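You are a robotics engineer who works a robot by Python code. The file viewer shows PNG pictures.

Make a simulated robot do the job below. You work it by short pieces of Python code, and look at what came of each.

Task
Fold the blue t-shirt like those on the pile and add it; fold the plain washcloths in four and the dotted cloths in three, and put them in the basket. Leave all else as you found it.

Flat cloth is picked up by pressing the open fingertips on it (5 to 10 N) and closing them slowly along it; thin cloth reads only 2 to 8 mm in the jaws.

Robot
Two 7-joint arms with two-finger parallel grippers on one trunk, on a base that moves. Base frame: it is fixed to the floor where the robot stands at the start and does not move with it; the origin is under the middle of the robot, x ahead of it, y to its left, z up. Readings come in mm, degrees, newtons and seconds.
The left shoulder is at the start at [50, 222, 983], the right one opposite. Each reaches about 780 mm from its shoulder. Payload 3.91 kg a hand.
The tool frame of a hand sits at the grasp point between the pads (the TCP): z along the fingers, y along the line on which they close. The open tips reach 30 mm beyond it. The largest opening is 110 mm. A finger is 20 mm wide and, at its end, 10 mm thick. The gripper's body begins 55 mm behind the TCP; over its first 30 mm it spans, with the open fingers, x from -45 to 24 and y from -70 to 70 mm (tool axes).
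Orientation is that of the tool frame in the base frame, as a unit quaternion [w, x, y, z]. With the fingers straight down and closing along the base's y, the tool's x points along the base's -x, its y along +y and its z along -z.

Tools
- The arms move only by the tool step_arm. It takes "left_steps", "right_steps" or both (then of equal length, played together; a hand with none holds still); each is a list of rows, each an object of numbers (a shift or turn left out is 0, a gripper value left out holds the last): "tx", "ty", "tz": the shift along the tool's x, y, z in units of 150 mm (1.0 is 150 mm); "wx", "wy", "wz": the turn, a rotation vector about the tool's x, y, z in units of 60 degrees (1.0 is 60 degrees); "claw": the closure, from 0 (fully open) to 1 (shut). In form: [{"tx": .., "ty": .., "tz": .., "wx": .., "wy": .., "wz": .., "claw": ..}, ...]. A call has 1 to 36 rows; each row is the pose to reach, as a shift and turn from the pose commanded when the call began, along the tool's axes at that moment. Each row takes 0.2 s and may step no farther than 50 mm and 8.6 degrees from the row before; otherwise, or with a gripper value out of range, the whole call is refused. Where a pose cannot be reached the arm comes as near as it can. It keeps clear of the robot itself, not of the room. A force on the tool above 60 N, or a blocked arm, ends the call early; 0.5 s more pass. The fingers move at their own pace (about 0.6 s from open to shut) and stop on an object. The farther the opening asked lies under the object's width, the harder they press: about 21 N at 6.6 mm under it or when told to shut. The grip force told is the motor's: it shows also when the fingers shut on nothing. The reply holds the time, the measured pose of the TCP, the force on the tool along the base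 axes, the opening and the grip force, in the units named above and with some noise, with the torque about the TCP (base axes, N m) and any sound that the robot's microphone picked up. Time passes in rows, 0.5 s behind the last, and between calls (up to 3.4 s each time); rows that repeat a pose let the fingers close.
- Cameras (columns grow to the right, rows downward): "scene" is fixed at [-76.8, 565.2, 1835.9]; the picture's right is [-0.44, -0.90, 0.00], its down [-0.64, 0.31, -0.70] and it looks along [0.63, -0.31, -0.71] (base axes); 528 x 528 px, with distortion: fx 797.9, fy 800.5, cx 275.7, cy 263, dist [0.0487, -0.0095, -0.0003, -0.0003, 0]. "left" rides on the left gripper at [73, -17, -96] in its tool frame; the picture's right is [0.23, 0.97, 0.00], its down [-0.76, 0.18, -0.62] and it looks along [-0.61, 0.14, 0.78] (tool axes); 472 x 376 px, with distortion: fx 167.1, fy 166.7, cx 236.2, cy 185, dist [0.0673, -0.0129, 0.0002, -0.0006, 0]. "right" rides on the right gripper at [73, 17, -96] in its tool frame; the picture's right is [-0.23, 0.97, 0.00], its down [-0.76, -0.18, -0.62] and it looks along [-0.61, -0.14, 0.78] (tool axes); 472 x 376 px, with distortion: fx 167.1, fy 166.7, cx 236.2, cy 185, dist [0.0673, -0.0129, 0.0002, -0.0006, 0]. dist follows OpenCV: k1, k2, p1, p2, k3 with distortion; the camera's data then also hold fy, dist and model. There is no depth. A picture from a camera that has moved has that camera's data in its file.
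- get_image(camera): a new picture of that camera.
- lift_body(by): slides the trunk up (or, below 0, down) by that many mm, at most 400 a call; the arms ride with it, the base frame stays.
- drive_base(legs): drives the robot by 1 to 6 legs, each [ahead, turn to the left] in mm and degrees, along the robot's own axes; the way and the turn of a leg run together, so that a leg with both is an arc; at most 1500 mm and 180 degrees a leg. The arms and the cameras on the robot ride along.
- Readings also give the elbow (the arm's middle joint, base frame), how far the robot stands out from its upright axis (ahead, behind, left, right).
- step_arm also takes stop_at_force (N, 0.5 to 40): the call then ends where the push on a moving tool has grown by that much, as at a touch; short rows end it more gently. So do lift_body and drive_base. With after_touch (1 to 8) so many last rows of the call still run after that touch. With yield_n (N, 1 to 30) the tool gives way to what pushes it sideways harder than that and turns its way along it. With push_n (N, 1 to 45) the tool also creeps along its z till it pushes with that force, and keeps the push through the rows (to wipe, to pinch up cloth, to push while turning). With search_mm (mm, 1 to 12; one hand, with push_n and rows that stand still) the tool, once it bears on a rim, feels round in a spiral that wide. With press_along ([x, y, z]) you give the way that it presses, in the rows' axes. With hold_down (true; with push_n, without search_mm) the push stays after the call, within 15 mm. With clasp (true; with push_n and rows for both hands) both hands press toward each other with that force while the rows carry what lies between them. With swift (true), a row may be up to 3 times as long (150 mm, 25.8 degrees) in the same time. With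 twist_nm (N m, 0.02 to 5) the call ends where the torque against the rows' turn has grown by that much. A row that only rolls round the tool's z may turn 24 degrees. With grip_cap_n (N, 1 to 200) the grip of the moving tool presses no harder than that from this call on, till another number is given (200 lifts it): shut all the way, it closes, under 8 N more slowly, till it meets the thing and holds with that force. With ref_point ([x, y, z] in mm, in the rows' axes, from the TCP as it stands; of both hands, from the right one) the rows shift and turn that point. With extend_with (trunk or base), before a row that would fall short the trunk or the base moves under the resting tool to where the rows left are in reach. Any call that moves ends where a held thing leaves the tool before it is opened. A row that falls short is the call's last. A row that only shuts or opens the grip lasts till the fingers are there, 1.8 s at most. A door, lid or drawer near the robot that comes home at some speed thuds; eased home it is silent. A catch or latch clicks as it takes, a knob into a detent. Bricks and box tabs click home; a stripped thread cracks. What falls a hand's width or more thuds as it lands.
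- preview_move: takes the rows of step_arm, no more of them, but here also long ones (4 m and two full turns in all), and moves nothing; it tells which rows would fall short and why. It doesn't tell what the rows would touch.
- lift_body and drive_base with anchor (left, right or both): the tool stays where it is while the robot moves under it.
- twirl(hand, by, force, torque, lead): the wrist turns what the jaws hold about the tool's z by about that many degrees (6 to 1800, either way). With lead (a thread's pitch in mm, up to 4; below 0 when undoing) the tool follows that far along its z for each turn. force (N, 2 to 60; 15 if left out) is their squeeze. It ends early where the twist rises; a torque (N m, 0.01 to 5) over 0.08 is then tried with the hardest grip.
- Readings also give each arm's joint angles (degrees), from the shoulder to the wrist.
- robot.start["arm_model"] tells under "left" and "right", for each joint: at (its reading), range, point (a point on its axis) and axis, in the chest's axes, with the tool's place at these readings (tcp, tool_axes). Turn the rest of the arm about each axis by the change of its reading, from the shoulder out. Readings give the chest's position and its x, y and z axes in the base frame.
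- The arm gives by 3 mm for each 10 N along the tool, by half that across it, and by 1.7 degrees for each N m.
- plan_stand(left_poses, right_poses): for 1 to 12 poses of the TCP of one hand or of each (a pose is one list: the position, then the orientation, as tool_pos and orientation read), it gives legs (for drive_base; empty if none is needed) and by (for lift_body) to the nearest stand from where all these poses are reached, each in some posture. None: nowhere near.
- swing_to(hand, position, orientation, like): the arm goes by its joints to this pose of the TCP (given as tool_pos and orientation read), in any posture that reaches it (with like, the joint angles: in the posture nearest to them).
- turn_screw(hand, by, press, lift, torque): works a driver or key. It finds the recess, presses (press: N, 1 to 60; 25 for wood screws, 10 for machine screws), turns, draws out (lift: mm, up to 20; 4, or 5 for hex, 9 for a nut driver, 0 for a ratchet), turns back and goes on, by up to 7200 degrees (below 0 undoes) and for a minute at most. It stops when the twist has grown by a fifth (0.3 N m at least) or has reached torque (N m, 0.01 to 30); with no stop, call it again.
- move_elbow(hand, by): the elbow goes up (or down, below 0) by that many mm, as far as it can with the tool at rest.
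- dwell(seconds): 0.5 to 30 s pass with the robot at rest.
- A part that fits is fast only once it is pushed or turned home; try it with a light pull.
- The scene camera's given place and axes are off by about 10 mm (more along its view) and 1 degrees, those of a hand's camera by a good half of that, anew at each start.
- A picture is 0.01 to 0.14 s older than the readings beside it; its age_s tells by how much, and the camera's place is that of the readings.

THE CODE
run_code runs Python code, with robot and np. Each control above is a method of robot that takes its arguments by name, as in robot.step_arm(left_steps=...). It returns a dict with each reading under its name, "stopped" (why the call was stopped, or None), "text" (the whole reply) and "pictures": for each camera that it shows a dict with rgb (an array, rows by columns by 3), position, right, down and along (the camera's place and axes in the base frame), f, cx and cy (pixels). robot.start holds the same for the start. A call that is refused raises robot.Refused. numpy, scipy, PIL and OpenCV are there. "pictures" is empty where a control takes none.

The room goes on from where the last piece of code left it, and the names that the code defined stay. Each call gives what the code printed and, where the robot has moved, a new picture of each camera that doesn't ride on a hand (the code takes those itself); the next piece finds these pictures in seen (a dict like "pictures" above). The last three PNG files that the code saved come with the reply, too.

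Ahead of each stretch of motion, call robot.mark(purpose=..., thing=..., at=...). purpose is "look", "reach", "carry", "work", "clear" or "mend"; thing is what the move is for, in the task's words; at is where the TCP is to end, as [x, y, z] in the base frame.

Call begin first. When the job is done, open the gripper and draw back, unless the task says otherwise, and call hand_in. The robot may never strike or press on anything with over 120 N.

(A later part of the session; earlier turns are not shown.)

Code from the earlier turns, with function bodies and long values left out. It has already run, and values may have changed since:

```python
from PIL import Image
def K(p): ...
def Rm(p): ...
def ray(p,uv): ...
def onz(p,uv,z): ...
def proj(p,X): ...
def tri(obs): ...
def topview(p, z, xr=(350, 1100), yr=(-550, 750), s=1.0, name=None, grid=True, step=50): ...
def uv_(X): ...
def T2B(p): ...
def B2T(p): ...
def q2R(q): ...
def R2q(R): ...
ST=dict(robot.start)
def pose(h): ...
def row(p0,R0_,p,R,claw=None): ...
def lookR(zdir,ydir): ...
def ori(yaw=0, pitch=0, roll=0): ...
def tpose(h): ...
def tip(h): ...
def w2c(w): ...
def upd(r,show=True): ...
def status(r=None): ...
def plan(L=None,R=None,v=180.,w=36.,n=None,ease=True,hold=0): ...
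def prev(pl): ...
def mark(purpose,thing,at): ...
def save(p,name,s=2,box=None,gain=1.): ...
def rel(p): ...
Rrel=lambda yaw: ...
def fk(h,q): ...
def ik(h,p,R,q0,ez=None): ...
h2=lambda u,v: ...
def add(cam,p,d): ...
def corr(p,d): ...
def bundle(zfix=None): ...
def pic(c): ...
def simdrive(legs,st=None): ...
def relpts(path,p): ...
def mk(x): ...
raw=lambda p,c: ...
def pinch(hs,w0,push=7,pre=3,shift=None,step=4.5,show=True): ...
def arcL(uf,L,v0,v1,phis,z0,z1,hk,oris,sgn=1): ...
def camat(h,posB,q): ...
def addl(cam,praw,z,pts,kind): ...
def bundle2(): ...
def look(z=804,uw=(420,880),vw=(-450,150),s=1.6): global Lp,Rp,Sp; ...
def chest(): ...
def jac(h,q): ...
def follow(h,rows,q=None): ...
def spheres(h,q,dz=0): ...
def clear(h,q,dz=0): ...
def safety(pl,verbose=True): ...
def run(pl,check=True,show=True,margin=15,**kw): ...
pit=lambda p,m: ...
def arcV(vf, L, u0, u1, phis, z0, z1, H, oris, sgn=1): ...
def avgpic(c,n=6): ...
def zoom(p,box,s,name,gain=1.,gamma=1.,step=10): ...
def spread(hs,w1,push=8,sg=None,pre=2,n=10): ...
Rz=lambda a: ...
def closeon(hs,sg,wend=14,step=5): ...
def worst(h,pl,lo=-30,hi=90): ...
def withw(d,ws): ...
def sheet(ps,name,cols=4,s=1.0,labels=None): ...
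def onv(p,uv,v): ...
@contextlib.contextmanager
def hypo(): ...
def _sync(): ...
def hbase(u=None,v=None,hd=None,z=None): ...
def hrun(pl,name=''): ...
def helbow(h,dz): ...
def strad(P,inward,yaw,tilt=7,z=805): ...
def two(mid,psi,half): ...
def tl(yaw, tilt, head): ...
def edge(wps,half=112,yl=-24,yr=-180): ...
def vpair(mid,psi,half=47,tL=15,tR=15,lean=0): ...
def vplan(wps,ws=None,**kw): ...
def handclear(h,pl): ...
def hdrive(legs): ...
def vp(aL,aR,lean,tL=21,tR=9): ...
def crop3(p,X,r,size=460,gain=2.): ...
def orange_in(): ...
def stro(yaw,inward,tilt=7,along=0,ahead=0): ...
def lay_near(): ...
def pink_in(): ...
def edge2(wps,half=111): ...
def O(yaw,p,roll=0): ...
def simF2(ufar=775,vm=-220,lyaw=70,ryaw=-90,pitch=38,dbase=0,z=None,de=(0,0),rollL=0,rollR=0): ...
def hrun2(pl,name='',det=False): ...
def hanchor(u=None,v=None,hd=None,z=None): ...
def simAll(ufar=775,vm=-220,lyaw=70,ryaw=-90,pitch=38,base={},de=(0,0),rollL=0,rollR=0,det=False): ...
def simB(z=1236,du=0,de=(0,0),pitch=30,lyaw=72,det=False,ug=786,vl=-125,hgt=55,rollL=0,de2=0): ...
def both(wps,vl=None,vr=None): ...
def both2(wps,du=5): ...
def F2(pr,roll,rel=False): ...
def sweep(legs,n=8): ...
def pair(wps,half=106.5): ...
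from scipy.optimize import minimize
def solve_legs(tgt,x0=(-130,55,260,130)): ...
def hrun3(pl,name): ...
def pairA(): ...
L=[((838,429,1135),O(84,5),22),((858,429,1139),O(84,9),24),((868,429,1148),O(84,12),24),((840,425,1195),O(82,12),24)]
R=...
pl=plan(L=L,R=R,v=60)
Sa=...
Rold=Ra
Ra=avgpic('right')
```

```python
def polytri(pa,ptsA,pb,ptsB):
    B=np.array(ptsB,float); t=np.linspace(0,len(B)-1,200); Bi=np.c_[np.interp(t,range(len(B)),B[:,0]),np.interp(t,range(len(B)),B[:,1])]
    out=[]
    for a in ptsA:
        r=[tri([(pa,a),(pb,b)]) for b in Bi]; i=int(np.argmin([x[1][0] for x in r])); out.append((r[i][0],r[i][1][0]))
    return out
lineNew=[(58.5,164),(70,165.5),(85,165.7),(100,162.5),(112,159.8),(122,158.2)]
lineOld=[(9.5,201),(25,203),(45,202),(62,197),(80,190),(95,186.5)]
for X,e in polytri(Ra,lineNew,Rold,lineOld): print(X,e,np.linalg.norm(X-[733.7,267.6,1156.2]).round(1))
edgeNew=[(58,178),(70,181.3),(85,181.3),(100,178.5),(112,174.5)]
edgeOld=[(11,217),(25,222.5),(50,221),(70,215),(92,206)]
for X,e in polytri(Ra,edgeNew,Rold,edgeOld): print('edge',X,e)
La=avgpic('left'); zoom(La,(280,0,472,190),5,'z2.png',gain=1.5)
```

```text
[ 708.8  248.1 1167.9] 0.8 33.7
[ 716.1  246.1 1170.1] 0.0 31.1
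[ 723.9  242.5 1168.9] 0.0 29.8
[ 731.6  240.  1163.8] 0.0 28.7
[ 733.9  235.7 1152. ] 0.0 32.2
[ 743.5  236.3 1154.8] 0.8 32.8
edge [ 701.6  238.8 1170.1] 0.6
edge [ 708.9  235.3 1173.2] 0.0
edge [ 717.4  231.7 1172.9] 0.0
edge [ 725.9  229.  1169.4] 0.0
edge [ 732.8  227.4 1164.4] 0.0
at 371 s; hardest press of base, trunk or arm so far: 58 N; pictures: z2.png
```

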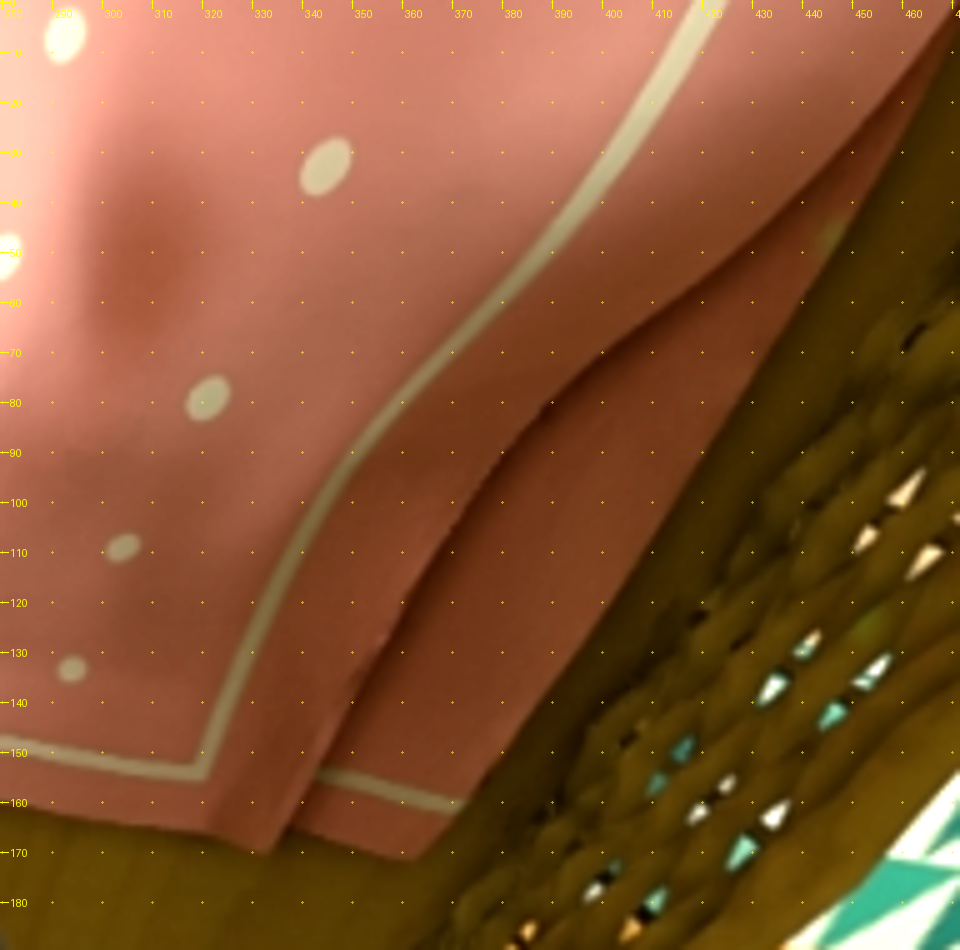

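```python
def solve_back(tgt,x0=(-150,80,-200,10)):
    h0=simdrive([])[0][2]
    def mk(x): return [[x[0],x[1]],[x[2],0],[x[3],tgt[2]-x[1]-h0]]
    def f(x):
        P=simdrive(mk(x)); h=np.radians(P[:,2]); ex=P[:,0]+190*abs(np.sin(h))+85*np.cos(h); ex=ex-max(445,ex[0])
        return 10*np.sum((P[-1,:2]-tgt[:2])**2)+20*np.maximum(ex,0).max()**2+abs(x[0])+abs(x[2])+abs(x[3])+4*abs(x[1])
    s=minimize(f,x0,method='Nelder-Mead',options=dict(maxiter=3000)); return np.round(mk(s.x),1).tolist()
def show(): print('    ',[np.round(ST[h+'_joint angles']) for h in('left','right')],tip('left').round(),tip('right').round())
for Wt in((223,-215,0),(215,-232,0)):
  with hypo():
    hdrive([[28,0]]); show()
    hrun3(plan(L=[((850,430,1160),O(86,2),26),((850,430,1132),O(86,2),26)],R=[((844,218,1160),O(-90,0),26),((844,218,1132),O(-90,0),26)]),'grasp'); show()
    OUT=dict(L=[((820,430,1200),O(84,10)),((740,425,1290),O(80,20)),((660,380,1300),tl(82,24,5)),((615,250,1250),tl(88,22,16))],R=[((820,218,1200),O(-90,10)),((740,213,1290),O(-90,20)),((678,169,1300),tl(-85,24,5)),((674,46,1250),tl(-74,22,16))])
    hrun3(plan(**OUT),'out'); show()
    legs=solve_back(np.array(Wt)); print(legs); sweep(legs); show()
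    LAY=[(505,-232,1075,-10,74,-90),(550,-232,1035,-4,74,-90),(640,-232,985,10,74,-90),(730,-232,890,20,76,-90),(765,-232,810,8,80,-90)]
    hrun3(plan(**pair(LAY[:1],half=106)),'pre'); show()
    hrun3(plan(**pair(LAY[1:],half=106)),'lay'); show(); print()
```

```text
[array([ 117.,   14., -117.,   40.,  120.,  -86.,   87.]), array([113.,   2., -96.,  50., -80.,  96., -26.])] [ 868.  433. 1194.] [ 867.  225. 1195.]
grasp {'left': (0, 22, 6, 66), 'right': (0, 16, 6, 69)} {'left': {'shelf': 92, 'basketfront': 83, 'bed': 117}, 'right': {'shelf': 93, 'basketfront': 70, 'bed': 298}} [array([ 554.,  434., 1331.]), array([ 704.,  -32., 1314.])]
     [array([ 111.,   11., -119.,   37.,  122.,  -90.,   90.]), array([106.,   4., -95.,  52., -75.,  97., -25.])] [ 850.  430. 1132.] [ 844.  218. 1132.]
out {'left': (0, 13, 1, 73), 'right': (0, 11, 6, 75)} {'left': {'shelf': 102, 'basketfront': 84, 'bed': 20}, 'right': {'shelf': 103, 'basketfront': 78, 'bed': 303}} [array([ 375.,  466., 1480.]), array([ 653., -249., 1377.])]
     [array([ 156.,   28., -110.,  119.,  126.,  -76.,  150.]), array([128.,  45., -79., 125., -68., 101.,  -6.])] [ 615.  250. 1250.] [ 674.   46. 1250.]
[[-214.9, 79.9], [-135.9, 0.0], [0.0, -96.7]]
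  path [(np.float64(315.0), np.float64(86.0), np.float64(17.0)), (np.float64(251.0), np.float64(47.0), np.float64(45.0)), (np.float64(210.0), np.float64(-27.0), np.float64(77.0)), (np.float64(209.0), np.float64(-93.0), np.float64(97.0)), (np.float64(215.0), np.float64(-147.0), np.float64(97.0)), (np.float64(221.0), np.float64(-195.0), np.float64(97.0)), (np.float64(223.0), np.float64(-215.0), np.float64(73.0)), (np.float64(223.0), np.float64(-215.0), np.float64(39.0)), (np.float64(223.0), np.float64(-215.0), np.float64(0.0))] end [ 223. -215.    0.]
   {'shelf': (104, 'right', 'tip'), 'basketfront': (35, 'right', 'tip'), 'bed': (92, 'left', 'elbow'), 'bfront': (44, 'right', 'tip'), 'bright': (46, 'right', 'tip')}
     [array([ 156.,   28., -110.,  119.,  126.,  -76.,  150.]), array([128.,  45., -79., 125., -68., 101.,  -6.])] [ 557. -144. 1250.] [ 555. -357. 1250.]
pre {'left': (0, 15, 1, 126), 'right': (0, 14, 6, 262)} {'left': {'shelf': 125, 'basketfront': 148, 'bed': 424}, 'right': {'shelf': 261, 'basketfront': 285, 'bed': 859}} [array([ 481.,  130., 1411.]), array([ 499., -623., 1294.])]
     [array([ 132.,   27., -122.,  125.,  129.,  -66.,  150.]), array([105.,  43., -93., 128., -67.,  90.,  -5.])] [ 505. -126. 1075.] [ 505. -338. 1075.]
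lay {'left': (0, 3, 3, -2), 'right': (0, 16, 4, 164)} {'left': {'shelf': -2, 'basketfront': 26, 'bed': 431}, 'right': {'shelf': 219, 'basketfront': 256, 'bed': 858}} [array([ 569.,   25., 1210.]), array([ 549., -518., 1156.])]
     [array([  88.,    6., -136.,   62.,  106.,  -44.,  133.]), array([  75.,   19., -108.,   65., -101.,   59.,  -38.])] [ 765. -126.  810.] [ 765. -338.  810.]

     [array([ 117.,   14., -117.,   40.,  120.,  -86.,   87.]), array([113.,   2., -96.,  50., -80.,  96., -26.])] [ 868.  433. 1194.] [ 867.  225. 1195.]
grasp {'left': (0, 22, 6, 66), 'right': (0, 16, 6, 69)} {'left': {'shelf': 92, 'basketfront': 83, 'bed': 117}, 'right': {'shelf': 93, 'basketfront': 70, 'bed': 298}} [array([ 554.,  434., 1331.]), array([ 704.,  -32., 1314.])]
     [array([ 111.,   11., -119.,   37.,  122.,  -90.,   90.]), array([106.,   4., -95.,  52., -75.,  97., -25.])] [ 850.  430. 1132.] [ 844.  218. 1132.]
out {'left': (0, 13, 1, 73), 'right': (0, 11, 6, 75)} {'left': {'shelf': 102, 'basketfront': 84, 'bed': 20}, 'right': {'shelf': 103, 'basketfront': 78, 'bed': 303}} [array([ 375.,  466., 1480.]), array([ 653., -249., 1377.])]
     [array([ 156.,   28., -110.,  119.,  126.,  -76.,  150.]), array([128.,  45., -79., 125., -68., 101.,  -6.])] [ 615.  250. 1250.] [ 674.   46. 1250.]
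[[-200.1, 74.0], [-174.2, 0.0], [11.1, -90.8]]
  path [(np.float64(315.0), np.float64(86.0), np.float64(17.0)), (np.float64(255.0), np.float64(51.0), np.float64(43.0)), (np.float64(213.0), np.float64(-16.0), np.float64(72.0)), (np.float64(206.0), np.float64(-82.0), np.float64(91.0)), (np.float64(207.0), np.float64(-152.0), np.float64(91.0)), (np.float64(208.0), np.float64(-213.0), np.float64(91.0)), (np.float64(208.0), np.float64(-236.0), np.float64(68.0)), (np.float64(211.0), np.float64(-233.0), np.float64(36.0)), (np.float64(215.0), np.float64(-232.0), np.float64(0.0))] end [ 215. -232.    0.]
   {'shelf': (104, 'right', 'tip'), 'basketfront': (35, 'right', 'tip'), 'bed': (92, 'left', 'elbow'), 'bfront': (44, 'right', 'tip'), 'bright': (46, 'right', 'tip')}
     [array([ 156.,   28., -110.,  119.,  126.,  -76.,  150.]), array([128.,  45., -79., 125., -68., 101.,  -6.])] [ 549. -161. 1250.] [ 547. -374. 1250.]
pre {'left': (0, 15, 1, 126), 'right': (0, 14, 6, 262)} {'left': {'shelf': 125, 'basketfront': 148, 'bed': 429}, 'right': {'shelf': 261, 'basketfront': 285, 'bed': 859}} [array([ 467.,  128., 1406.]), array([ 503., -624., 1296.])]
     [array([ 132.,   31., -123.,  125.,  127.,  -67.,  147.]), array([104.,  39., -93., 125., -67.,  89.,  -4.])] [ 505. -126. 1075.] [ 505. -338. 1075.]
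lay {'left': (0, 5, 3, 3), 'right': (0, 19, 4, 164)} {'left': {'shelf': 2, 'basketfront': 34, 'bed': 432}, 'right': {'shelf': 219, 'basketfront': 256, 'bed': 858}} [array([ 560.,   20., 1206.]), array([ 545., -516., 1154.])]
     [array([  87.,    8., -135.,   60.,  105.,  -45.,  130.]), array([  75.,   16., -108.,   60.,  -99.,   59.,  -39.])] [ 765. -126.  810.] [ 765. -338.  810.]
at 371 s; hardest press of base, trunk or arm so far: 58 N; pictures: none, as the robot has not moved
```

```python
mark('mend','pink dotted cloth',(848,324,1132))
upd(robot.drive_base(legs=[[26,0]]),False)
pl=plan(L=[((851,428,1165),O(86,2),26)],R=[((845,219,1165),O(-90,0),26)],v=90); [handclear(h,pl) for h in('left','right')]
if prev(pl):
    run(pl,margin=18); look(1140,(760,920),(150,520),2.3)
```

```text
left hand to basket {'left': (50, 1)}
   right hand to basket {}
rows 4 | every row is in reach
  left end elbow [ 560.  411. 1335.] q [ 111.    7. -119.   27.  122.  -96.   86.] ['wall:hand 65 (row 4)']
  right end elbow [ 694.  -20. 1328.] q [108.   2. -94.  46. -74. 100. -28.] ['wall:hand 68 (row 4)']
left tip [ 851.2  427.8 1164.3] z [ 0.03 -0.   -1.  ] y [-1.    0.07 -0.03] F [0.2, 3.9, 0.5] w 25.6 g 0.1 elb [ 560.  412. 1334.] q [111.0, 6.9, -117.6, 26.9, 121.3, -96.1, 86.1]
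right tip [ 845.9  219.7 1165. ] z [ 0.  0. -1.] y [1. 0. 0.] F [-1.2, 0.9, 1.1] w 24.0 g 0.0 elb [ 694.  -19. 1328.] q [108.3, 1.7, -94.0, 45.4, -74.5, 100.3, -28.8]
t 373.9 base [313.  86.] 17.4 chest [ 314.   85. 1236.]
{"left joints allow a turn about the tool's z of": [260.0, -90.0], "right joints allow a turn about the tool's z of": [200.0, -140.0], 'hardest press of base, trunk or arm so far': '58 N'}
at 374 s; hardest press of base, trunk or arm so far: 58 N; pictures: scene, hands.png, tops.png
```

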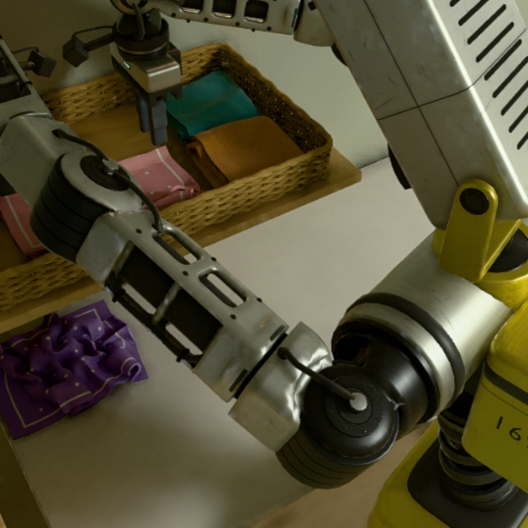

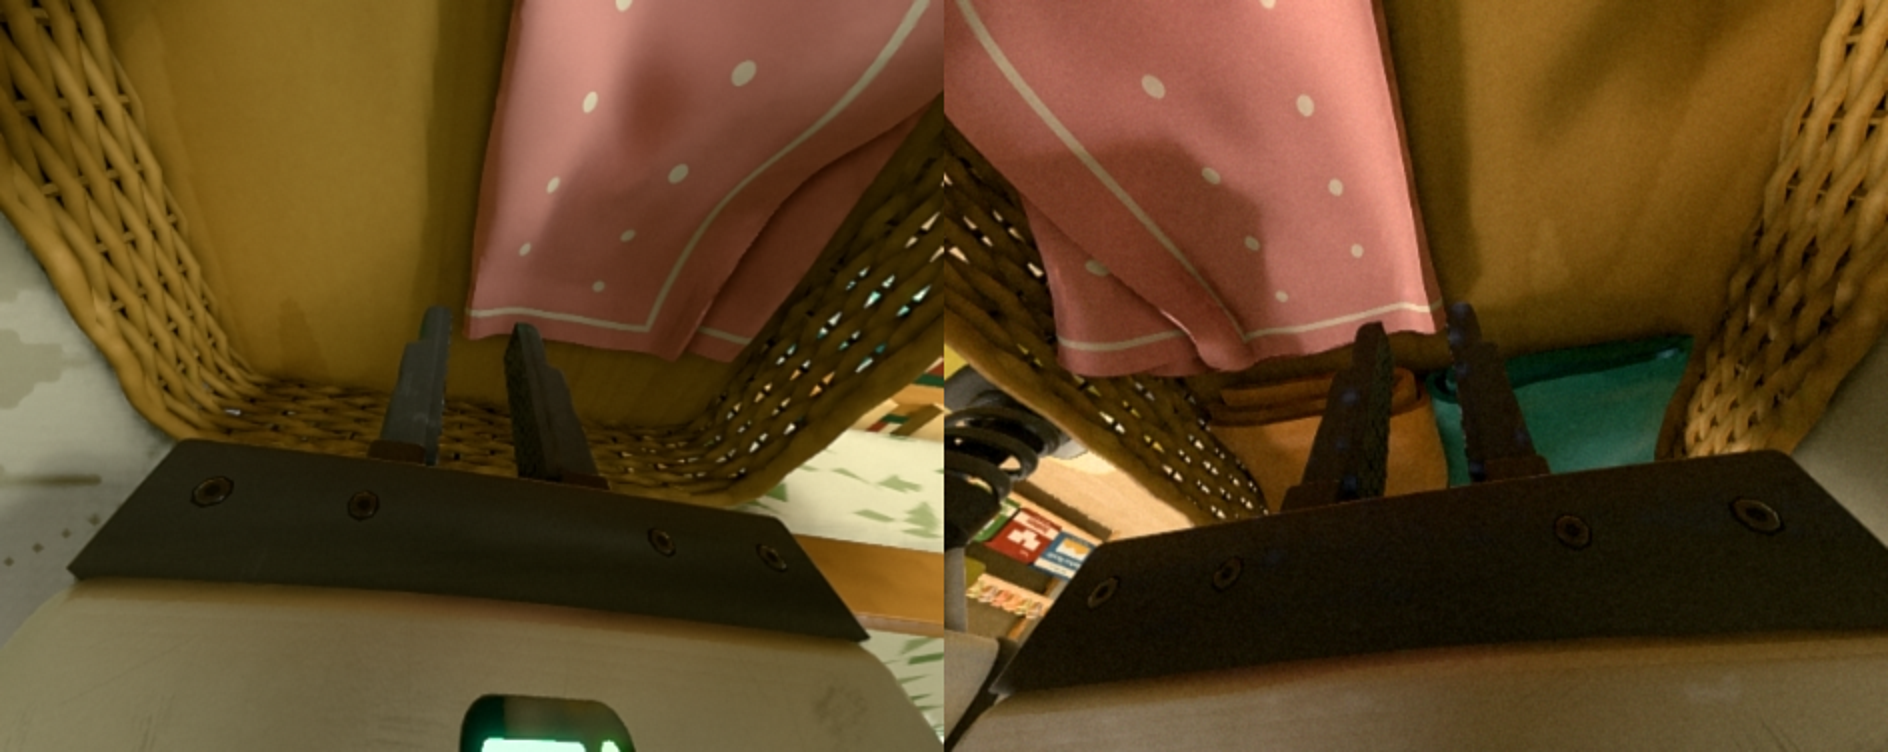

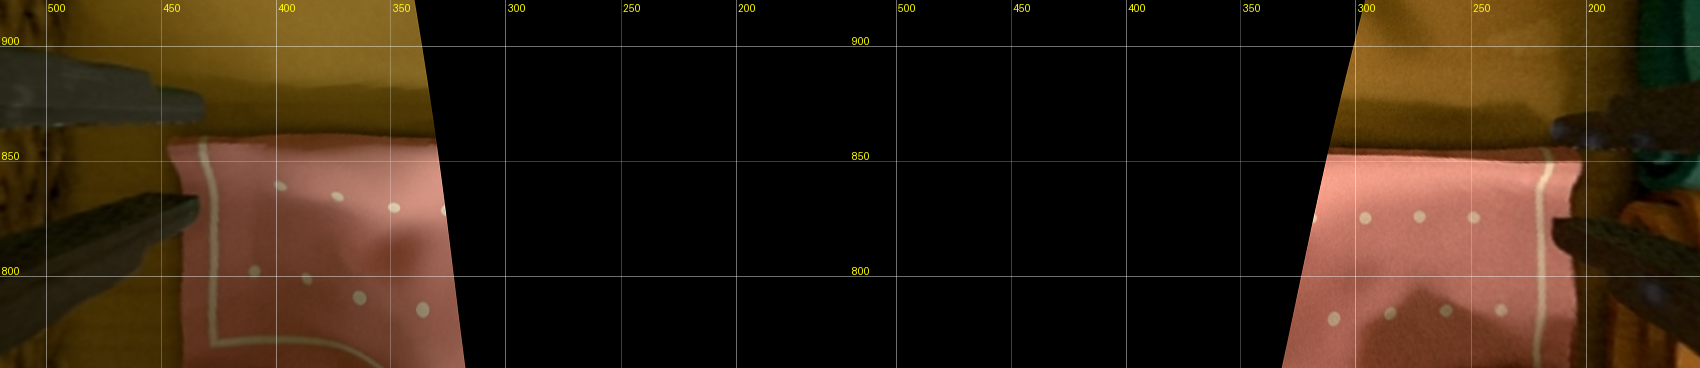

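```python
pl=plan(L=[((851,427,1131),O(86,1),26)],R=[((846.5,220,1130),O(-90,-1),25)],v=70)
run(pl,margin=18,show=False)
pinch(['left','right'],{'left':26,'right':25},push=4,pre=1,shift={'left':1,'right':-1})
look(1134,(700,920),(150,520),2.3)
```

```text
left end elbow [ 560.  422. 1323.] q [ 109.    9. -118.   32.  121.  -92.   88.] ['wall:hand 63 (row 4)']
  right end elbow [ 701.  -24. 1311.] q [105.   3. -95.  48. -75.  97. -28.] ['basketfront:elbow 65 (row 4)', 'wall:hand 64 (row 4)']
left tip [ 840.3  428.2 1127.6] z [ 0.02  0.   -1.  ] y [-1.    0.07 -0.02] F [1.9, 1.7, 4.0] w 2.4 g 20.9 elb [ 548.  441. 1329.] q [110.3, 13.0, -116.9, 40.3, 119.2, -90.6, 92.0]
right tip [ 835.2  219.6 1127.8] z [-0.01  0.   -1.  ] y [ 1.   -0.   -0.01] F [0.9, 1.0, 3.8] w 2.4 g 20.5 elb [ 704.  -33. 1312.] q [105.0, 4.7, -94.7, 53.4, -75.2, 96.4, -24.1]
t 377.2 base [313.  86.] 17.4 chest [ 313.   85. 1236.]
{"left joints allow a turn about the tool's z of": [260.0, -80.0], "right joints allow a turn about the tool's z of": [200.0, -140.0], 'hardest press of base, trunk or arm so far': '58 N'}
at 377 s; hardest press of base, trunk or arm so far: 58 N; pictures: scene, hands.png, tops.png
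```

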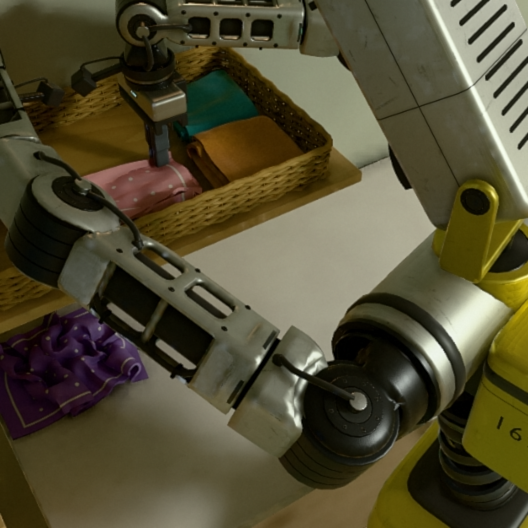

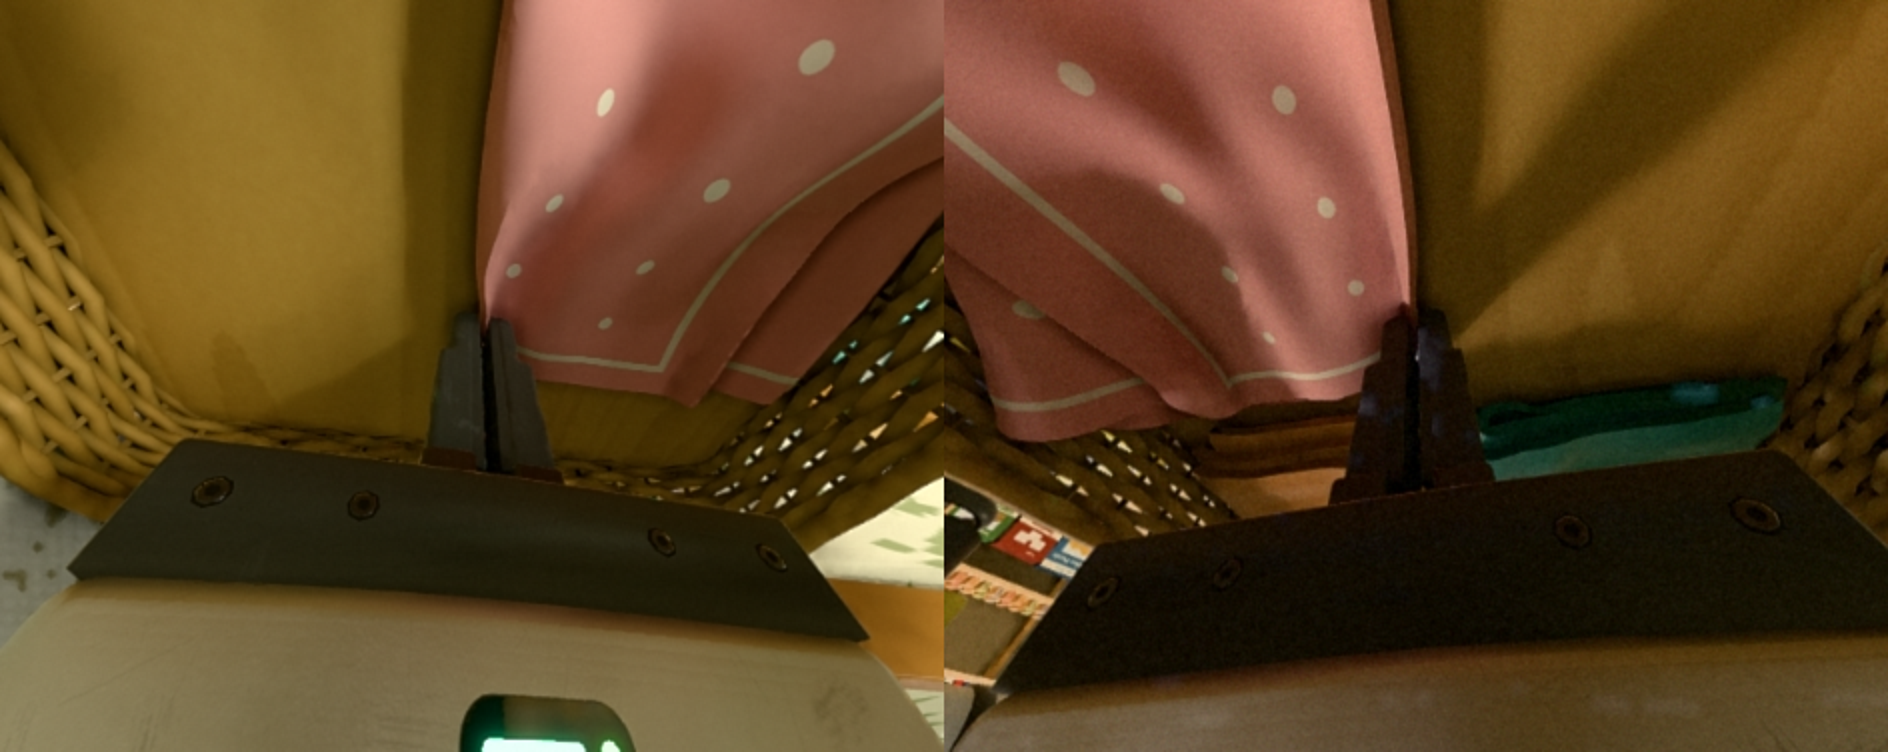

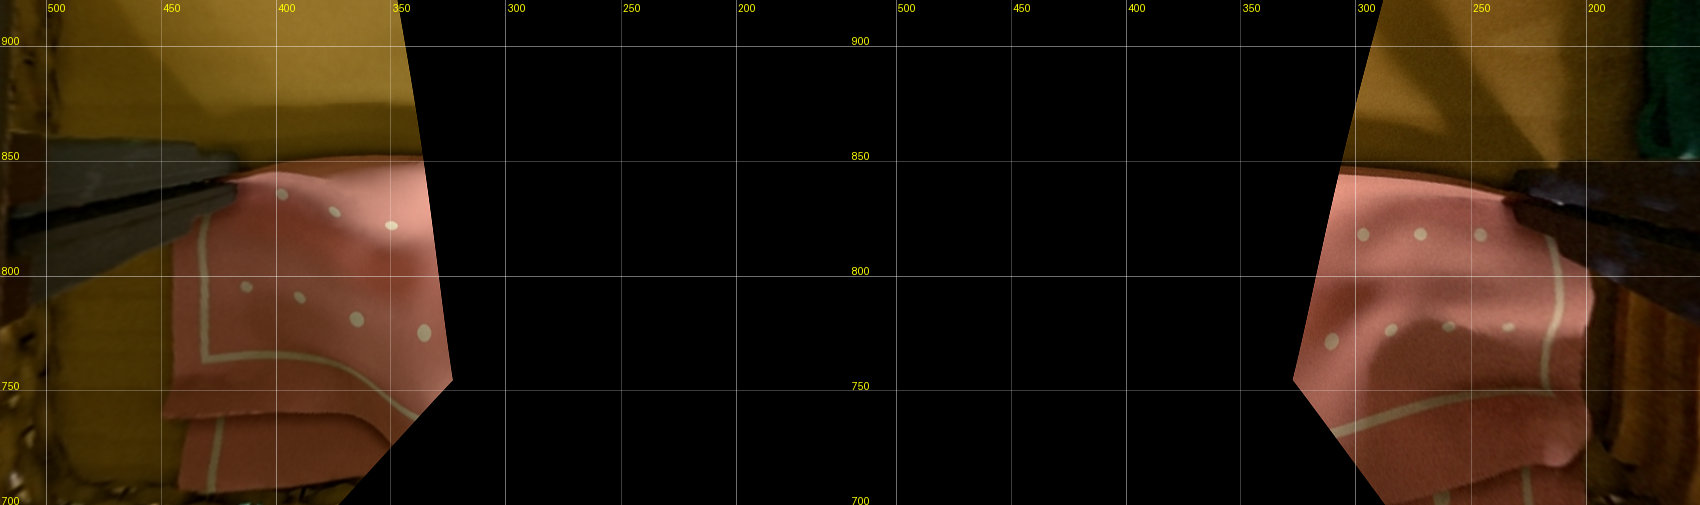

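```python
L=[((830,428,1165),O(85,5)),((795,426,1250),O(82,12)),((745,418,1335),O(80,22))]
R=[((826,219,1165),O(-90,5)),((793,217,1250),O(-90,12)),((745,209,1335),O(-90,22))]
pl=plan(L=L,R=R,v=130)
if prev(pl):
    run(pl,margin=18); look(0)
    Image.fromarray(Sp['rgb']).resize((1056,1056),Image.BICUBIC).save('scene.png')
```

```text
rows 10 | every row is in reach
  left end elbow [ 412.  508. 1428.] q [ 140.   35. -110.   75.  119.  -90.  102.] ['bed:elbow 50 (row 10)']
  right end elbow [ 641.  -59. 1435.] q [132.   6. -87.  70. -75. 107.  -8.] []
left tip [ 745.3  418.2 1333. ] z [ 0.37  0.   -0.93] y [-0.91  0.18 -0.37] F [0.6, -1.0, -2.6] w 2.4 g 21.0 elb [ 412.  509. 1428.] q [140.4, 34.8, -110.3, 75.9, 118.6, -89.6, 101.6]
right tip [ 746.   209.9 1334.7] z [ 0.37 -0.   -0.93] y [ 0.93 -0.    0.37] F [-1.3, 2.9, -0.3] w 2.4 g 21.2 elb [ 631.  -61. 1446.] q [135.0, 5.8, -92.7, 69.8, -70.0, 103.6, -9.6]
t 379.7 base [313.  86.] 17.4 chest [ 314.   85. 1236.]
{"left joints allow a turn about the tool's z of": [280.0, -80.0], "right joints allow a turn about the tool's z of": [200.0, -160.0], 'hardest press of base, trunk or arm so far': '58 N'}
at 380 s; hardest press of base, trunk or arm so far: 58 N; pictures: scene, hands.png, scene.png
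```

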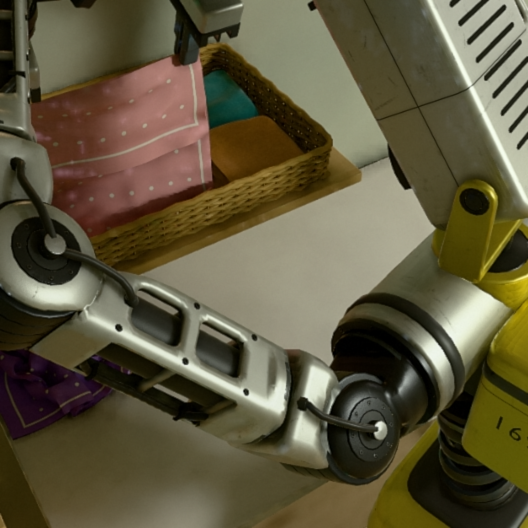

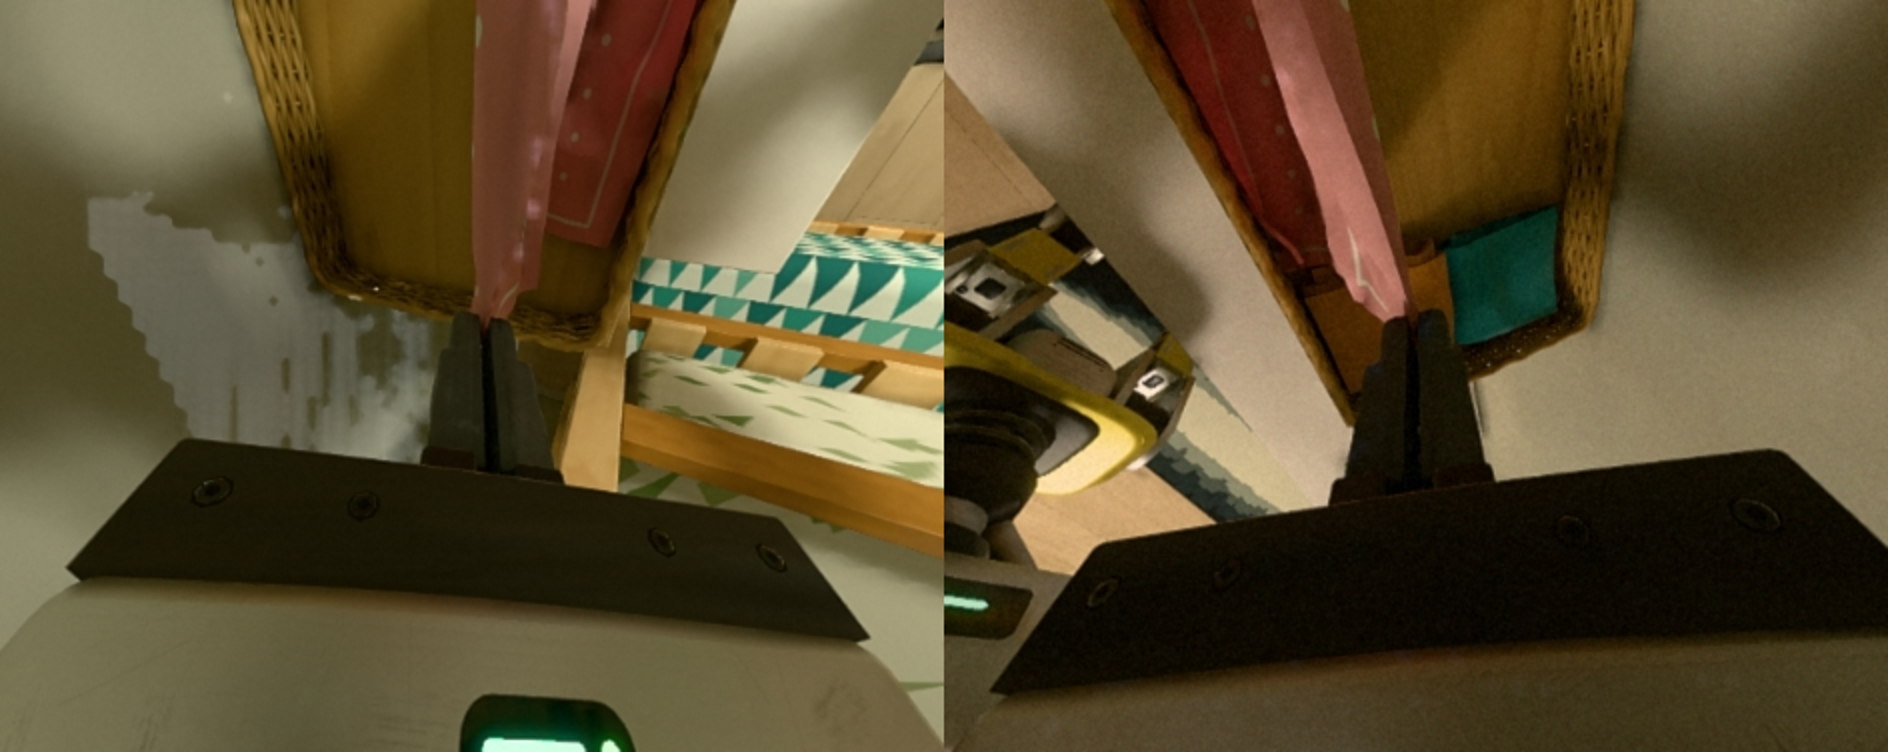

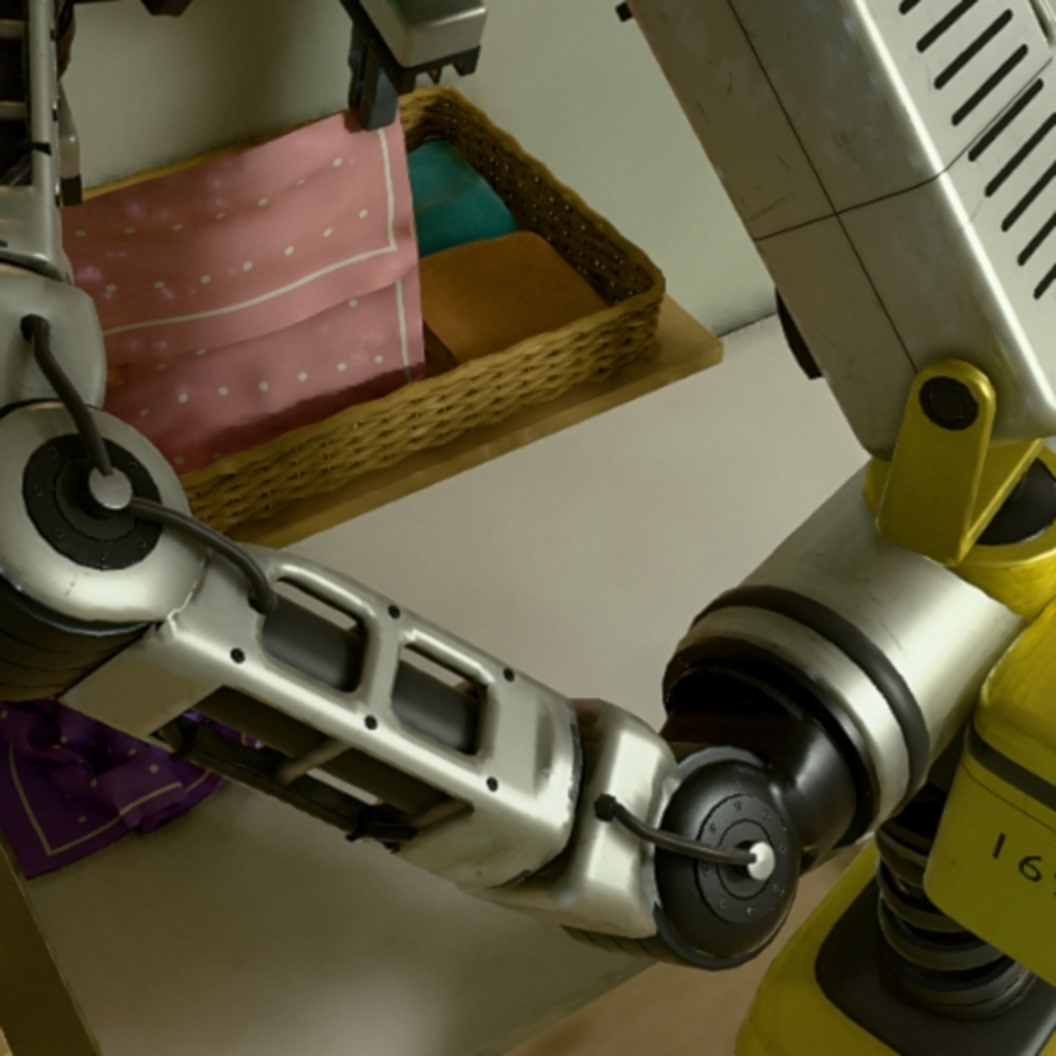

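```python
Sa=avgpic('scene');La=avgpic('left');Ra=avgpic('right')
zoom(Sa,(20,40,240,250),5,'z.png',gain=1.2)
zoom(La,(215,0,375,180),6,'z2.png',gain=1.3)
zoom(Ra,(80,0,260,180),6,'z3.png',gain=1.3)
print(proj(Sa,np.array([tip('right'),tip('left')])))
```

```text
[[182.29319463  58.05732165]
 [  7.0698029  115.37975671]]
at 381 s; hardest press of base, trunk or arm so far: 58 N; pictures: z.png, z2.png, z3.png
```

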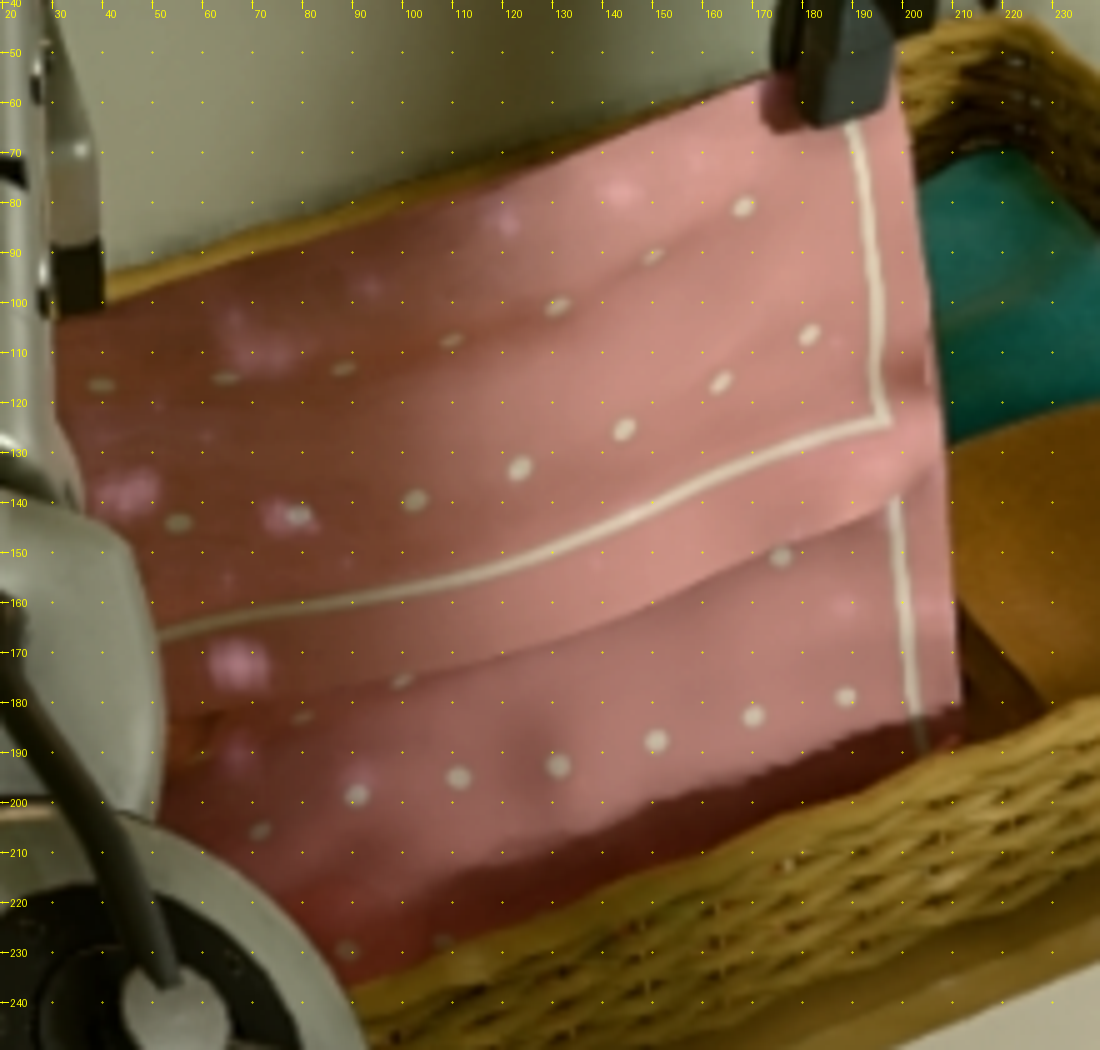

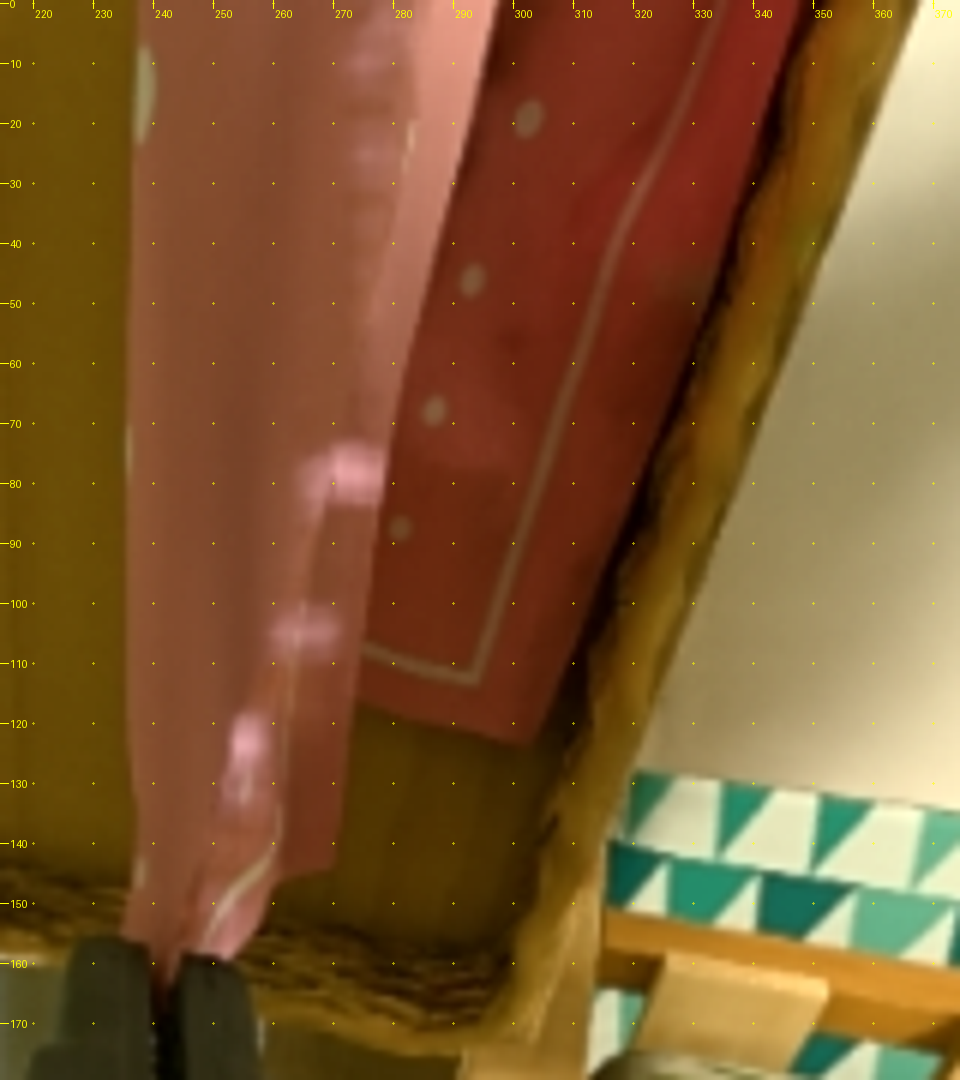

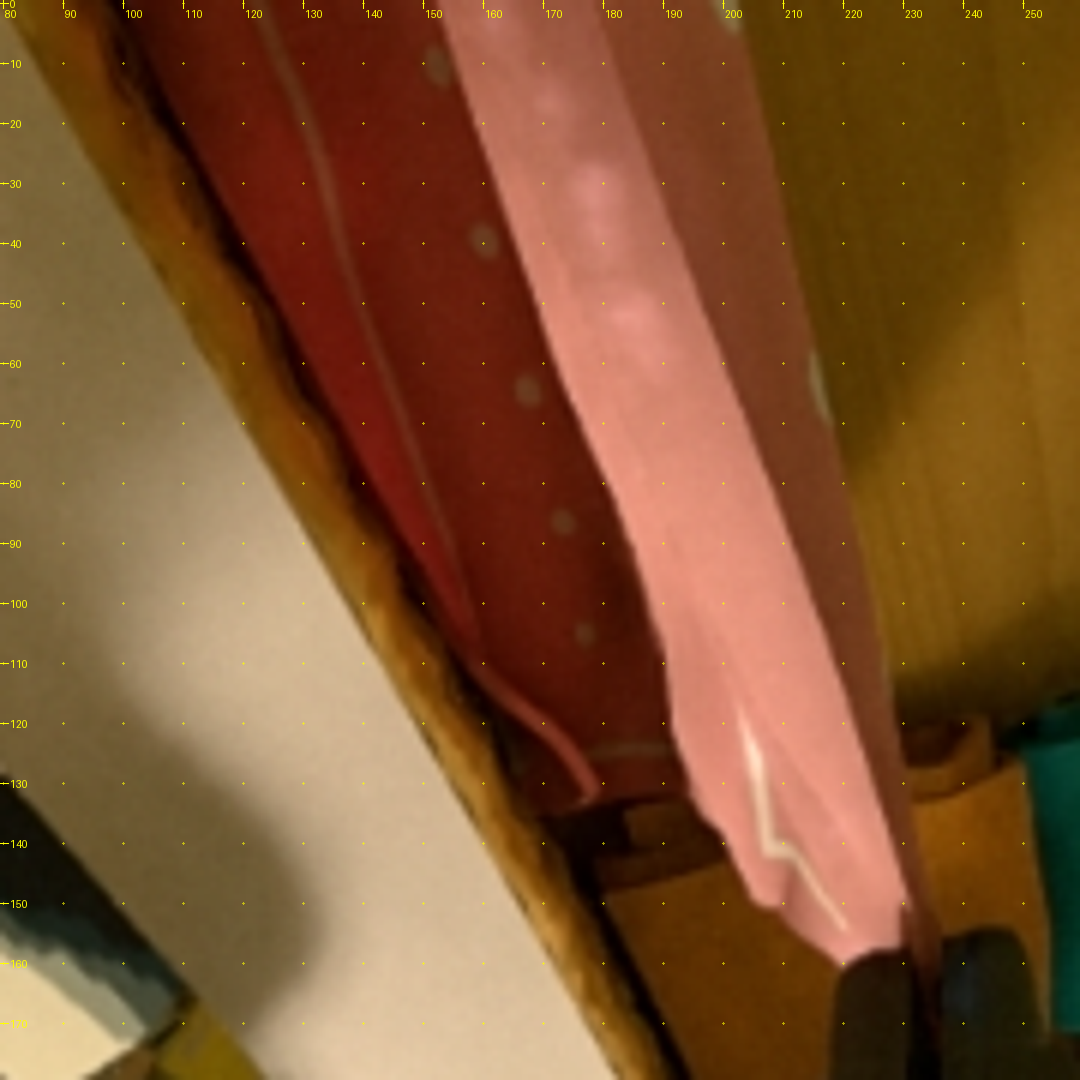

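```python
print('flap R border corner',tri([(Sa,(196.5,123.5)),(Ra,(207.5,141))]),tip('right'))
print('flap R corner',tri([(Sa,(207.5,131)),(Ra,(209,150.5))]))
for v in(435,440): print('flap L corner',onv(La,(269.5,143.5),v),onv(La,(261,141.5),v-12.5))
def onu(p,uv,u):
    o,d=ray(p,uv); return (o+d*(u-o[0])/d[0]).round(0)
for uv in((130,167),(100,174),(60,183)): print('edge',onu(Sa,uv,738),onu(Sa,uv,730))
print('free corner',onz(La,(302.5,123.5),1128))
U=[(718,314,1380,27,78,-90),(706,315,1412,30,78,-90)]
D=[(722,316,1396,29,78,-90),(760,318,1378,28,78,-90),(808,320,1352,26,80,-90),(850,322,1315,24,80,-90),(868,322,1268,20,82,-90)]
with hypo():
    hrun3(plan(**pair(U,half=105.5)),'up'); hrun3(plan(**pair(D,half=105.5)),'down')
prev(plan(**pair(U+D,half=105.5)))
```

```text
flap R border corner (array([ 739.4,  202.8, 1244.6]), [np.float64(1.1), np.float64(1.1)]) [ 745.9759307   209.92594269 1334.74699863]
flap R corner (array([ 738.8,  186.1, 1228.8]), [np.float64(1.3), np.float64(1.3)])
flap L corner [ 740.  435. 1238.] [ 746.  422. 1266.]
flap L corner [ 742.  440. 1227.] [ 748.  428. 1254.]
edge [ 738.  296. 1218.] [ 730.  299. 1224.]
edge [ 738.  334. 1223.] [ 730.  337. 1230.]
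edge [ 738.  383. 1231.] [ 730.  385. 1238.]
free corner [ 706.97269635  436.4681406  1128.        ]
up {'left': (0, 20, 1, 212), 'right': (0, 5, 6, 188)} {'left': {'shelf': 280, 'basketfront': 212, 'bed': 43}, 'right': {'shelf': 215, 'basketfront': 188, 'bed': 311}} [array([ 373.,  512., 1444.]), array([ 587.,  -51., 1479.])]
down {'left': (0, 22, 1, 86), 'right': (0, 6, 6, 87)} {'left': {'shelf': 208, 'basketfront': 160, 'bed': 46}, 'right': {'shelf': 181, 'basketfront': 138, 'bed': 304}} [array([ 518.,  443., 1386.]), array([ 666.,  -29., 1392.])]
rows 10 | every row is in reach
at 381 s; hardest press of base, trunk or arm so far: 58 N; pictures: scene
```

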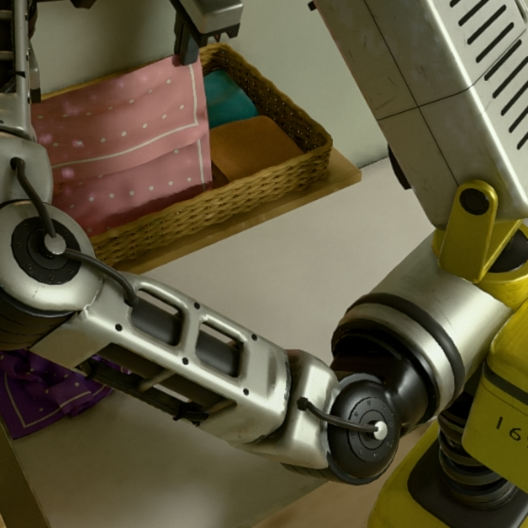

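```python
U=[(722,318,1378,27,78,-90),(708,322,1406,30,78,-90)]
pl=plan(**pair(U,half=106),v=90)
if prev(pl):
    run(pl,margin=18); look(1128,(660,860),(150,520),2.2)
    Sa=avgpic('scene'); zoom(Sa,(0,0,260,260),4,'z.png',gain=1.2)
```

```text
rows 6 | every row is in reach
  left end elbow [ 372.  516. 1440.] q [ 149.   39. -107.   77.  118.  -93.   99.] ['bed:elbow 42 (row 6)']
  right end elbow [ 588.  -46. 1477.] q [144.   1. -90.  64. -71. 109. -11.] []
left tip [ 707.3  427.5 1405.8] z [ 0.5  -0.   -0.87] y [-0.85  0.21 -0.49] F [0.9, -1.6, -0.2] w 2.4 g 21.1 elb [ 373.  518. 1438.] q [148.0, 39.4, -106.0, 76.8, 117.9, -93.1, 99.8]
right tip [ 708.4  216.1 1405.7] z [ 0.5   0.   -0.87] y [0.87 0.   0.5 ] F [-0.3, 3.2, -2.6] w 2.4 g 21.1 elb [ 581.  -48. 1483.] q [146.3, 0.7, -93.6, 64.1, -67.5, 106.5, -11.5]
t 382.4 base [313.  86.] 17.4 chest [ 314.   85. 1236.]
{"left joints allow a turn about the tool's z of": [270.0, -80.0], "right joints allow a turn about the tool's z of": [190.0, -160.0], 'hardest press of base, trunk or arm so far': '58 N'}
at 383 s; hardest press of base, trunk or arm so far: 58 N; pictures: scene, hands.png, tops.png, z.png
```

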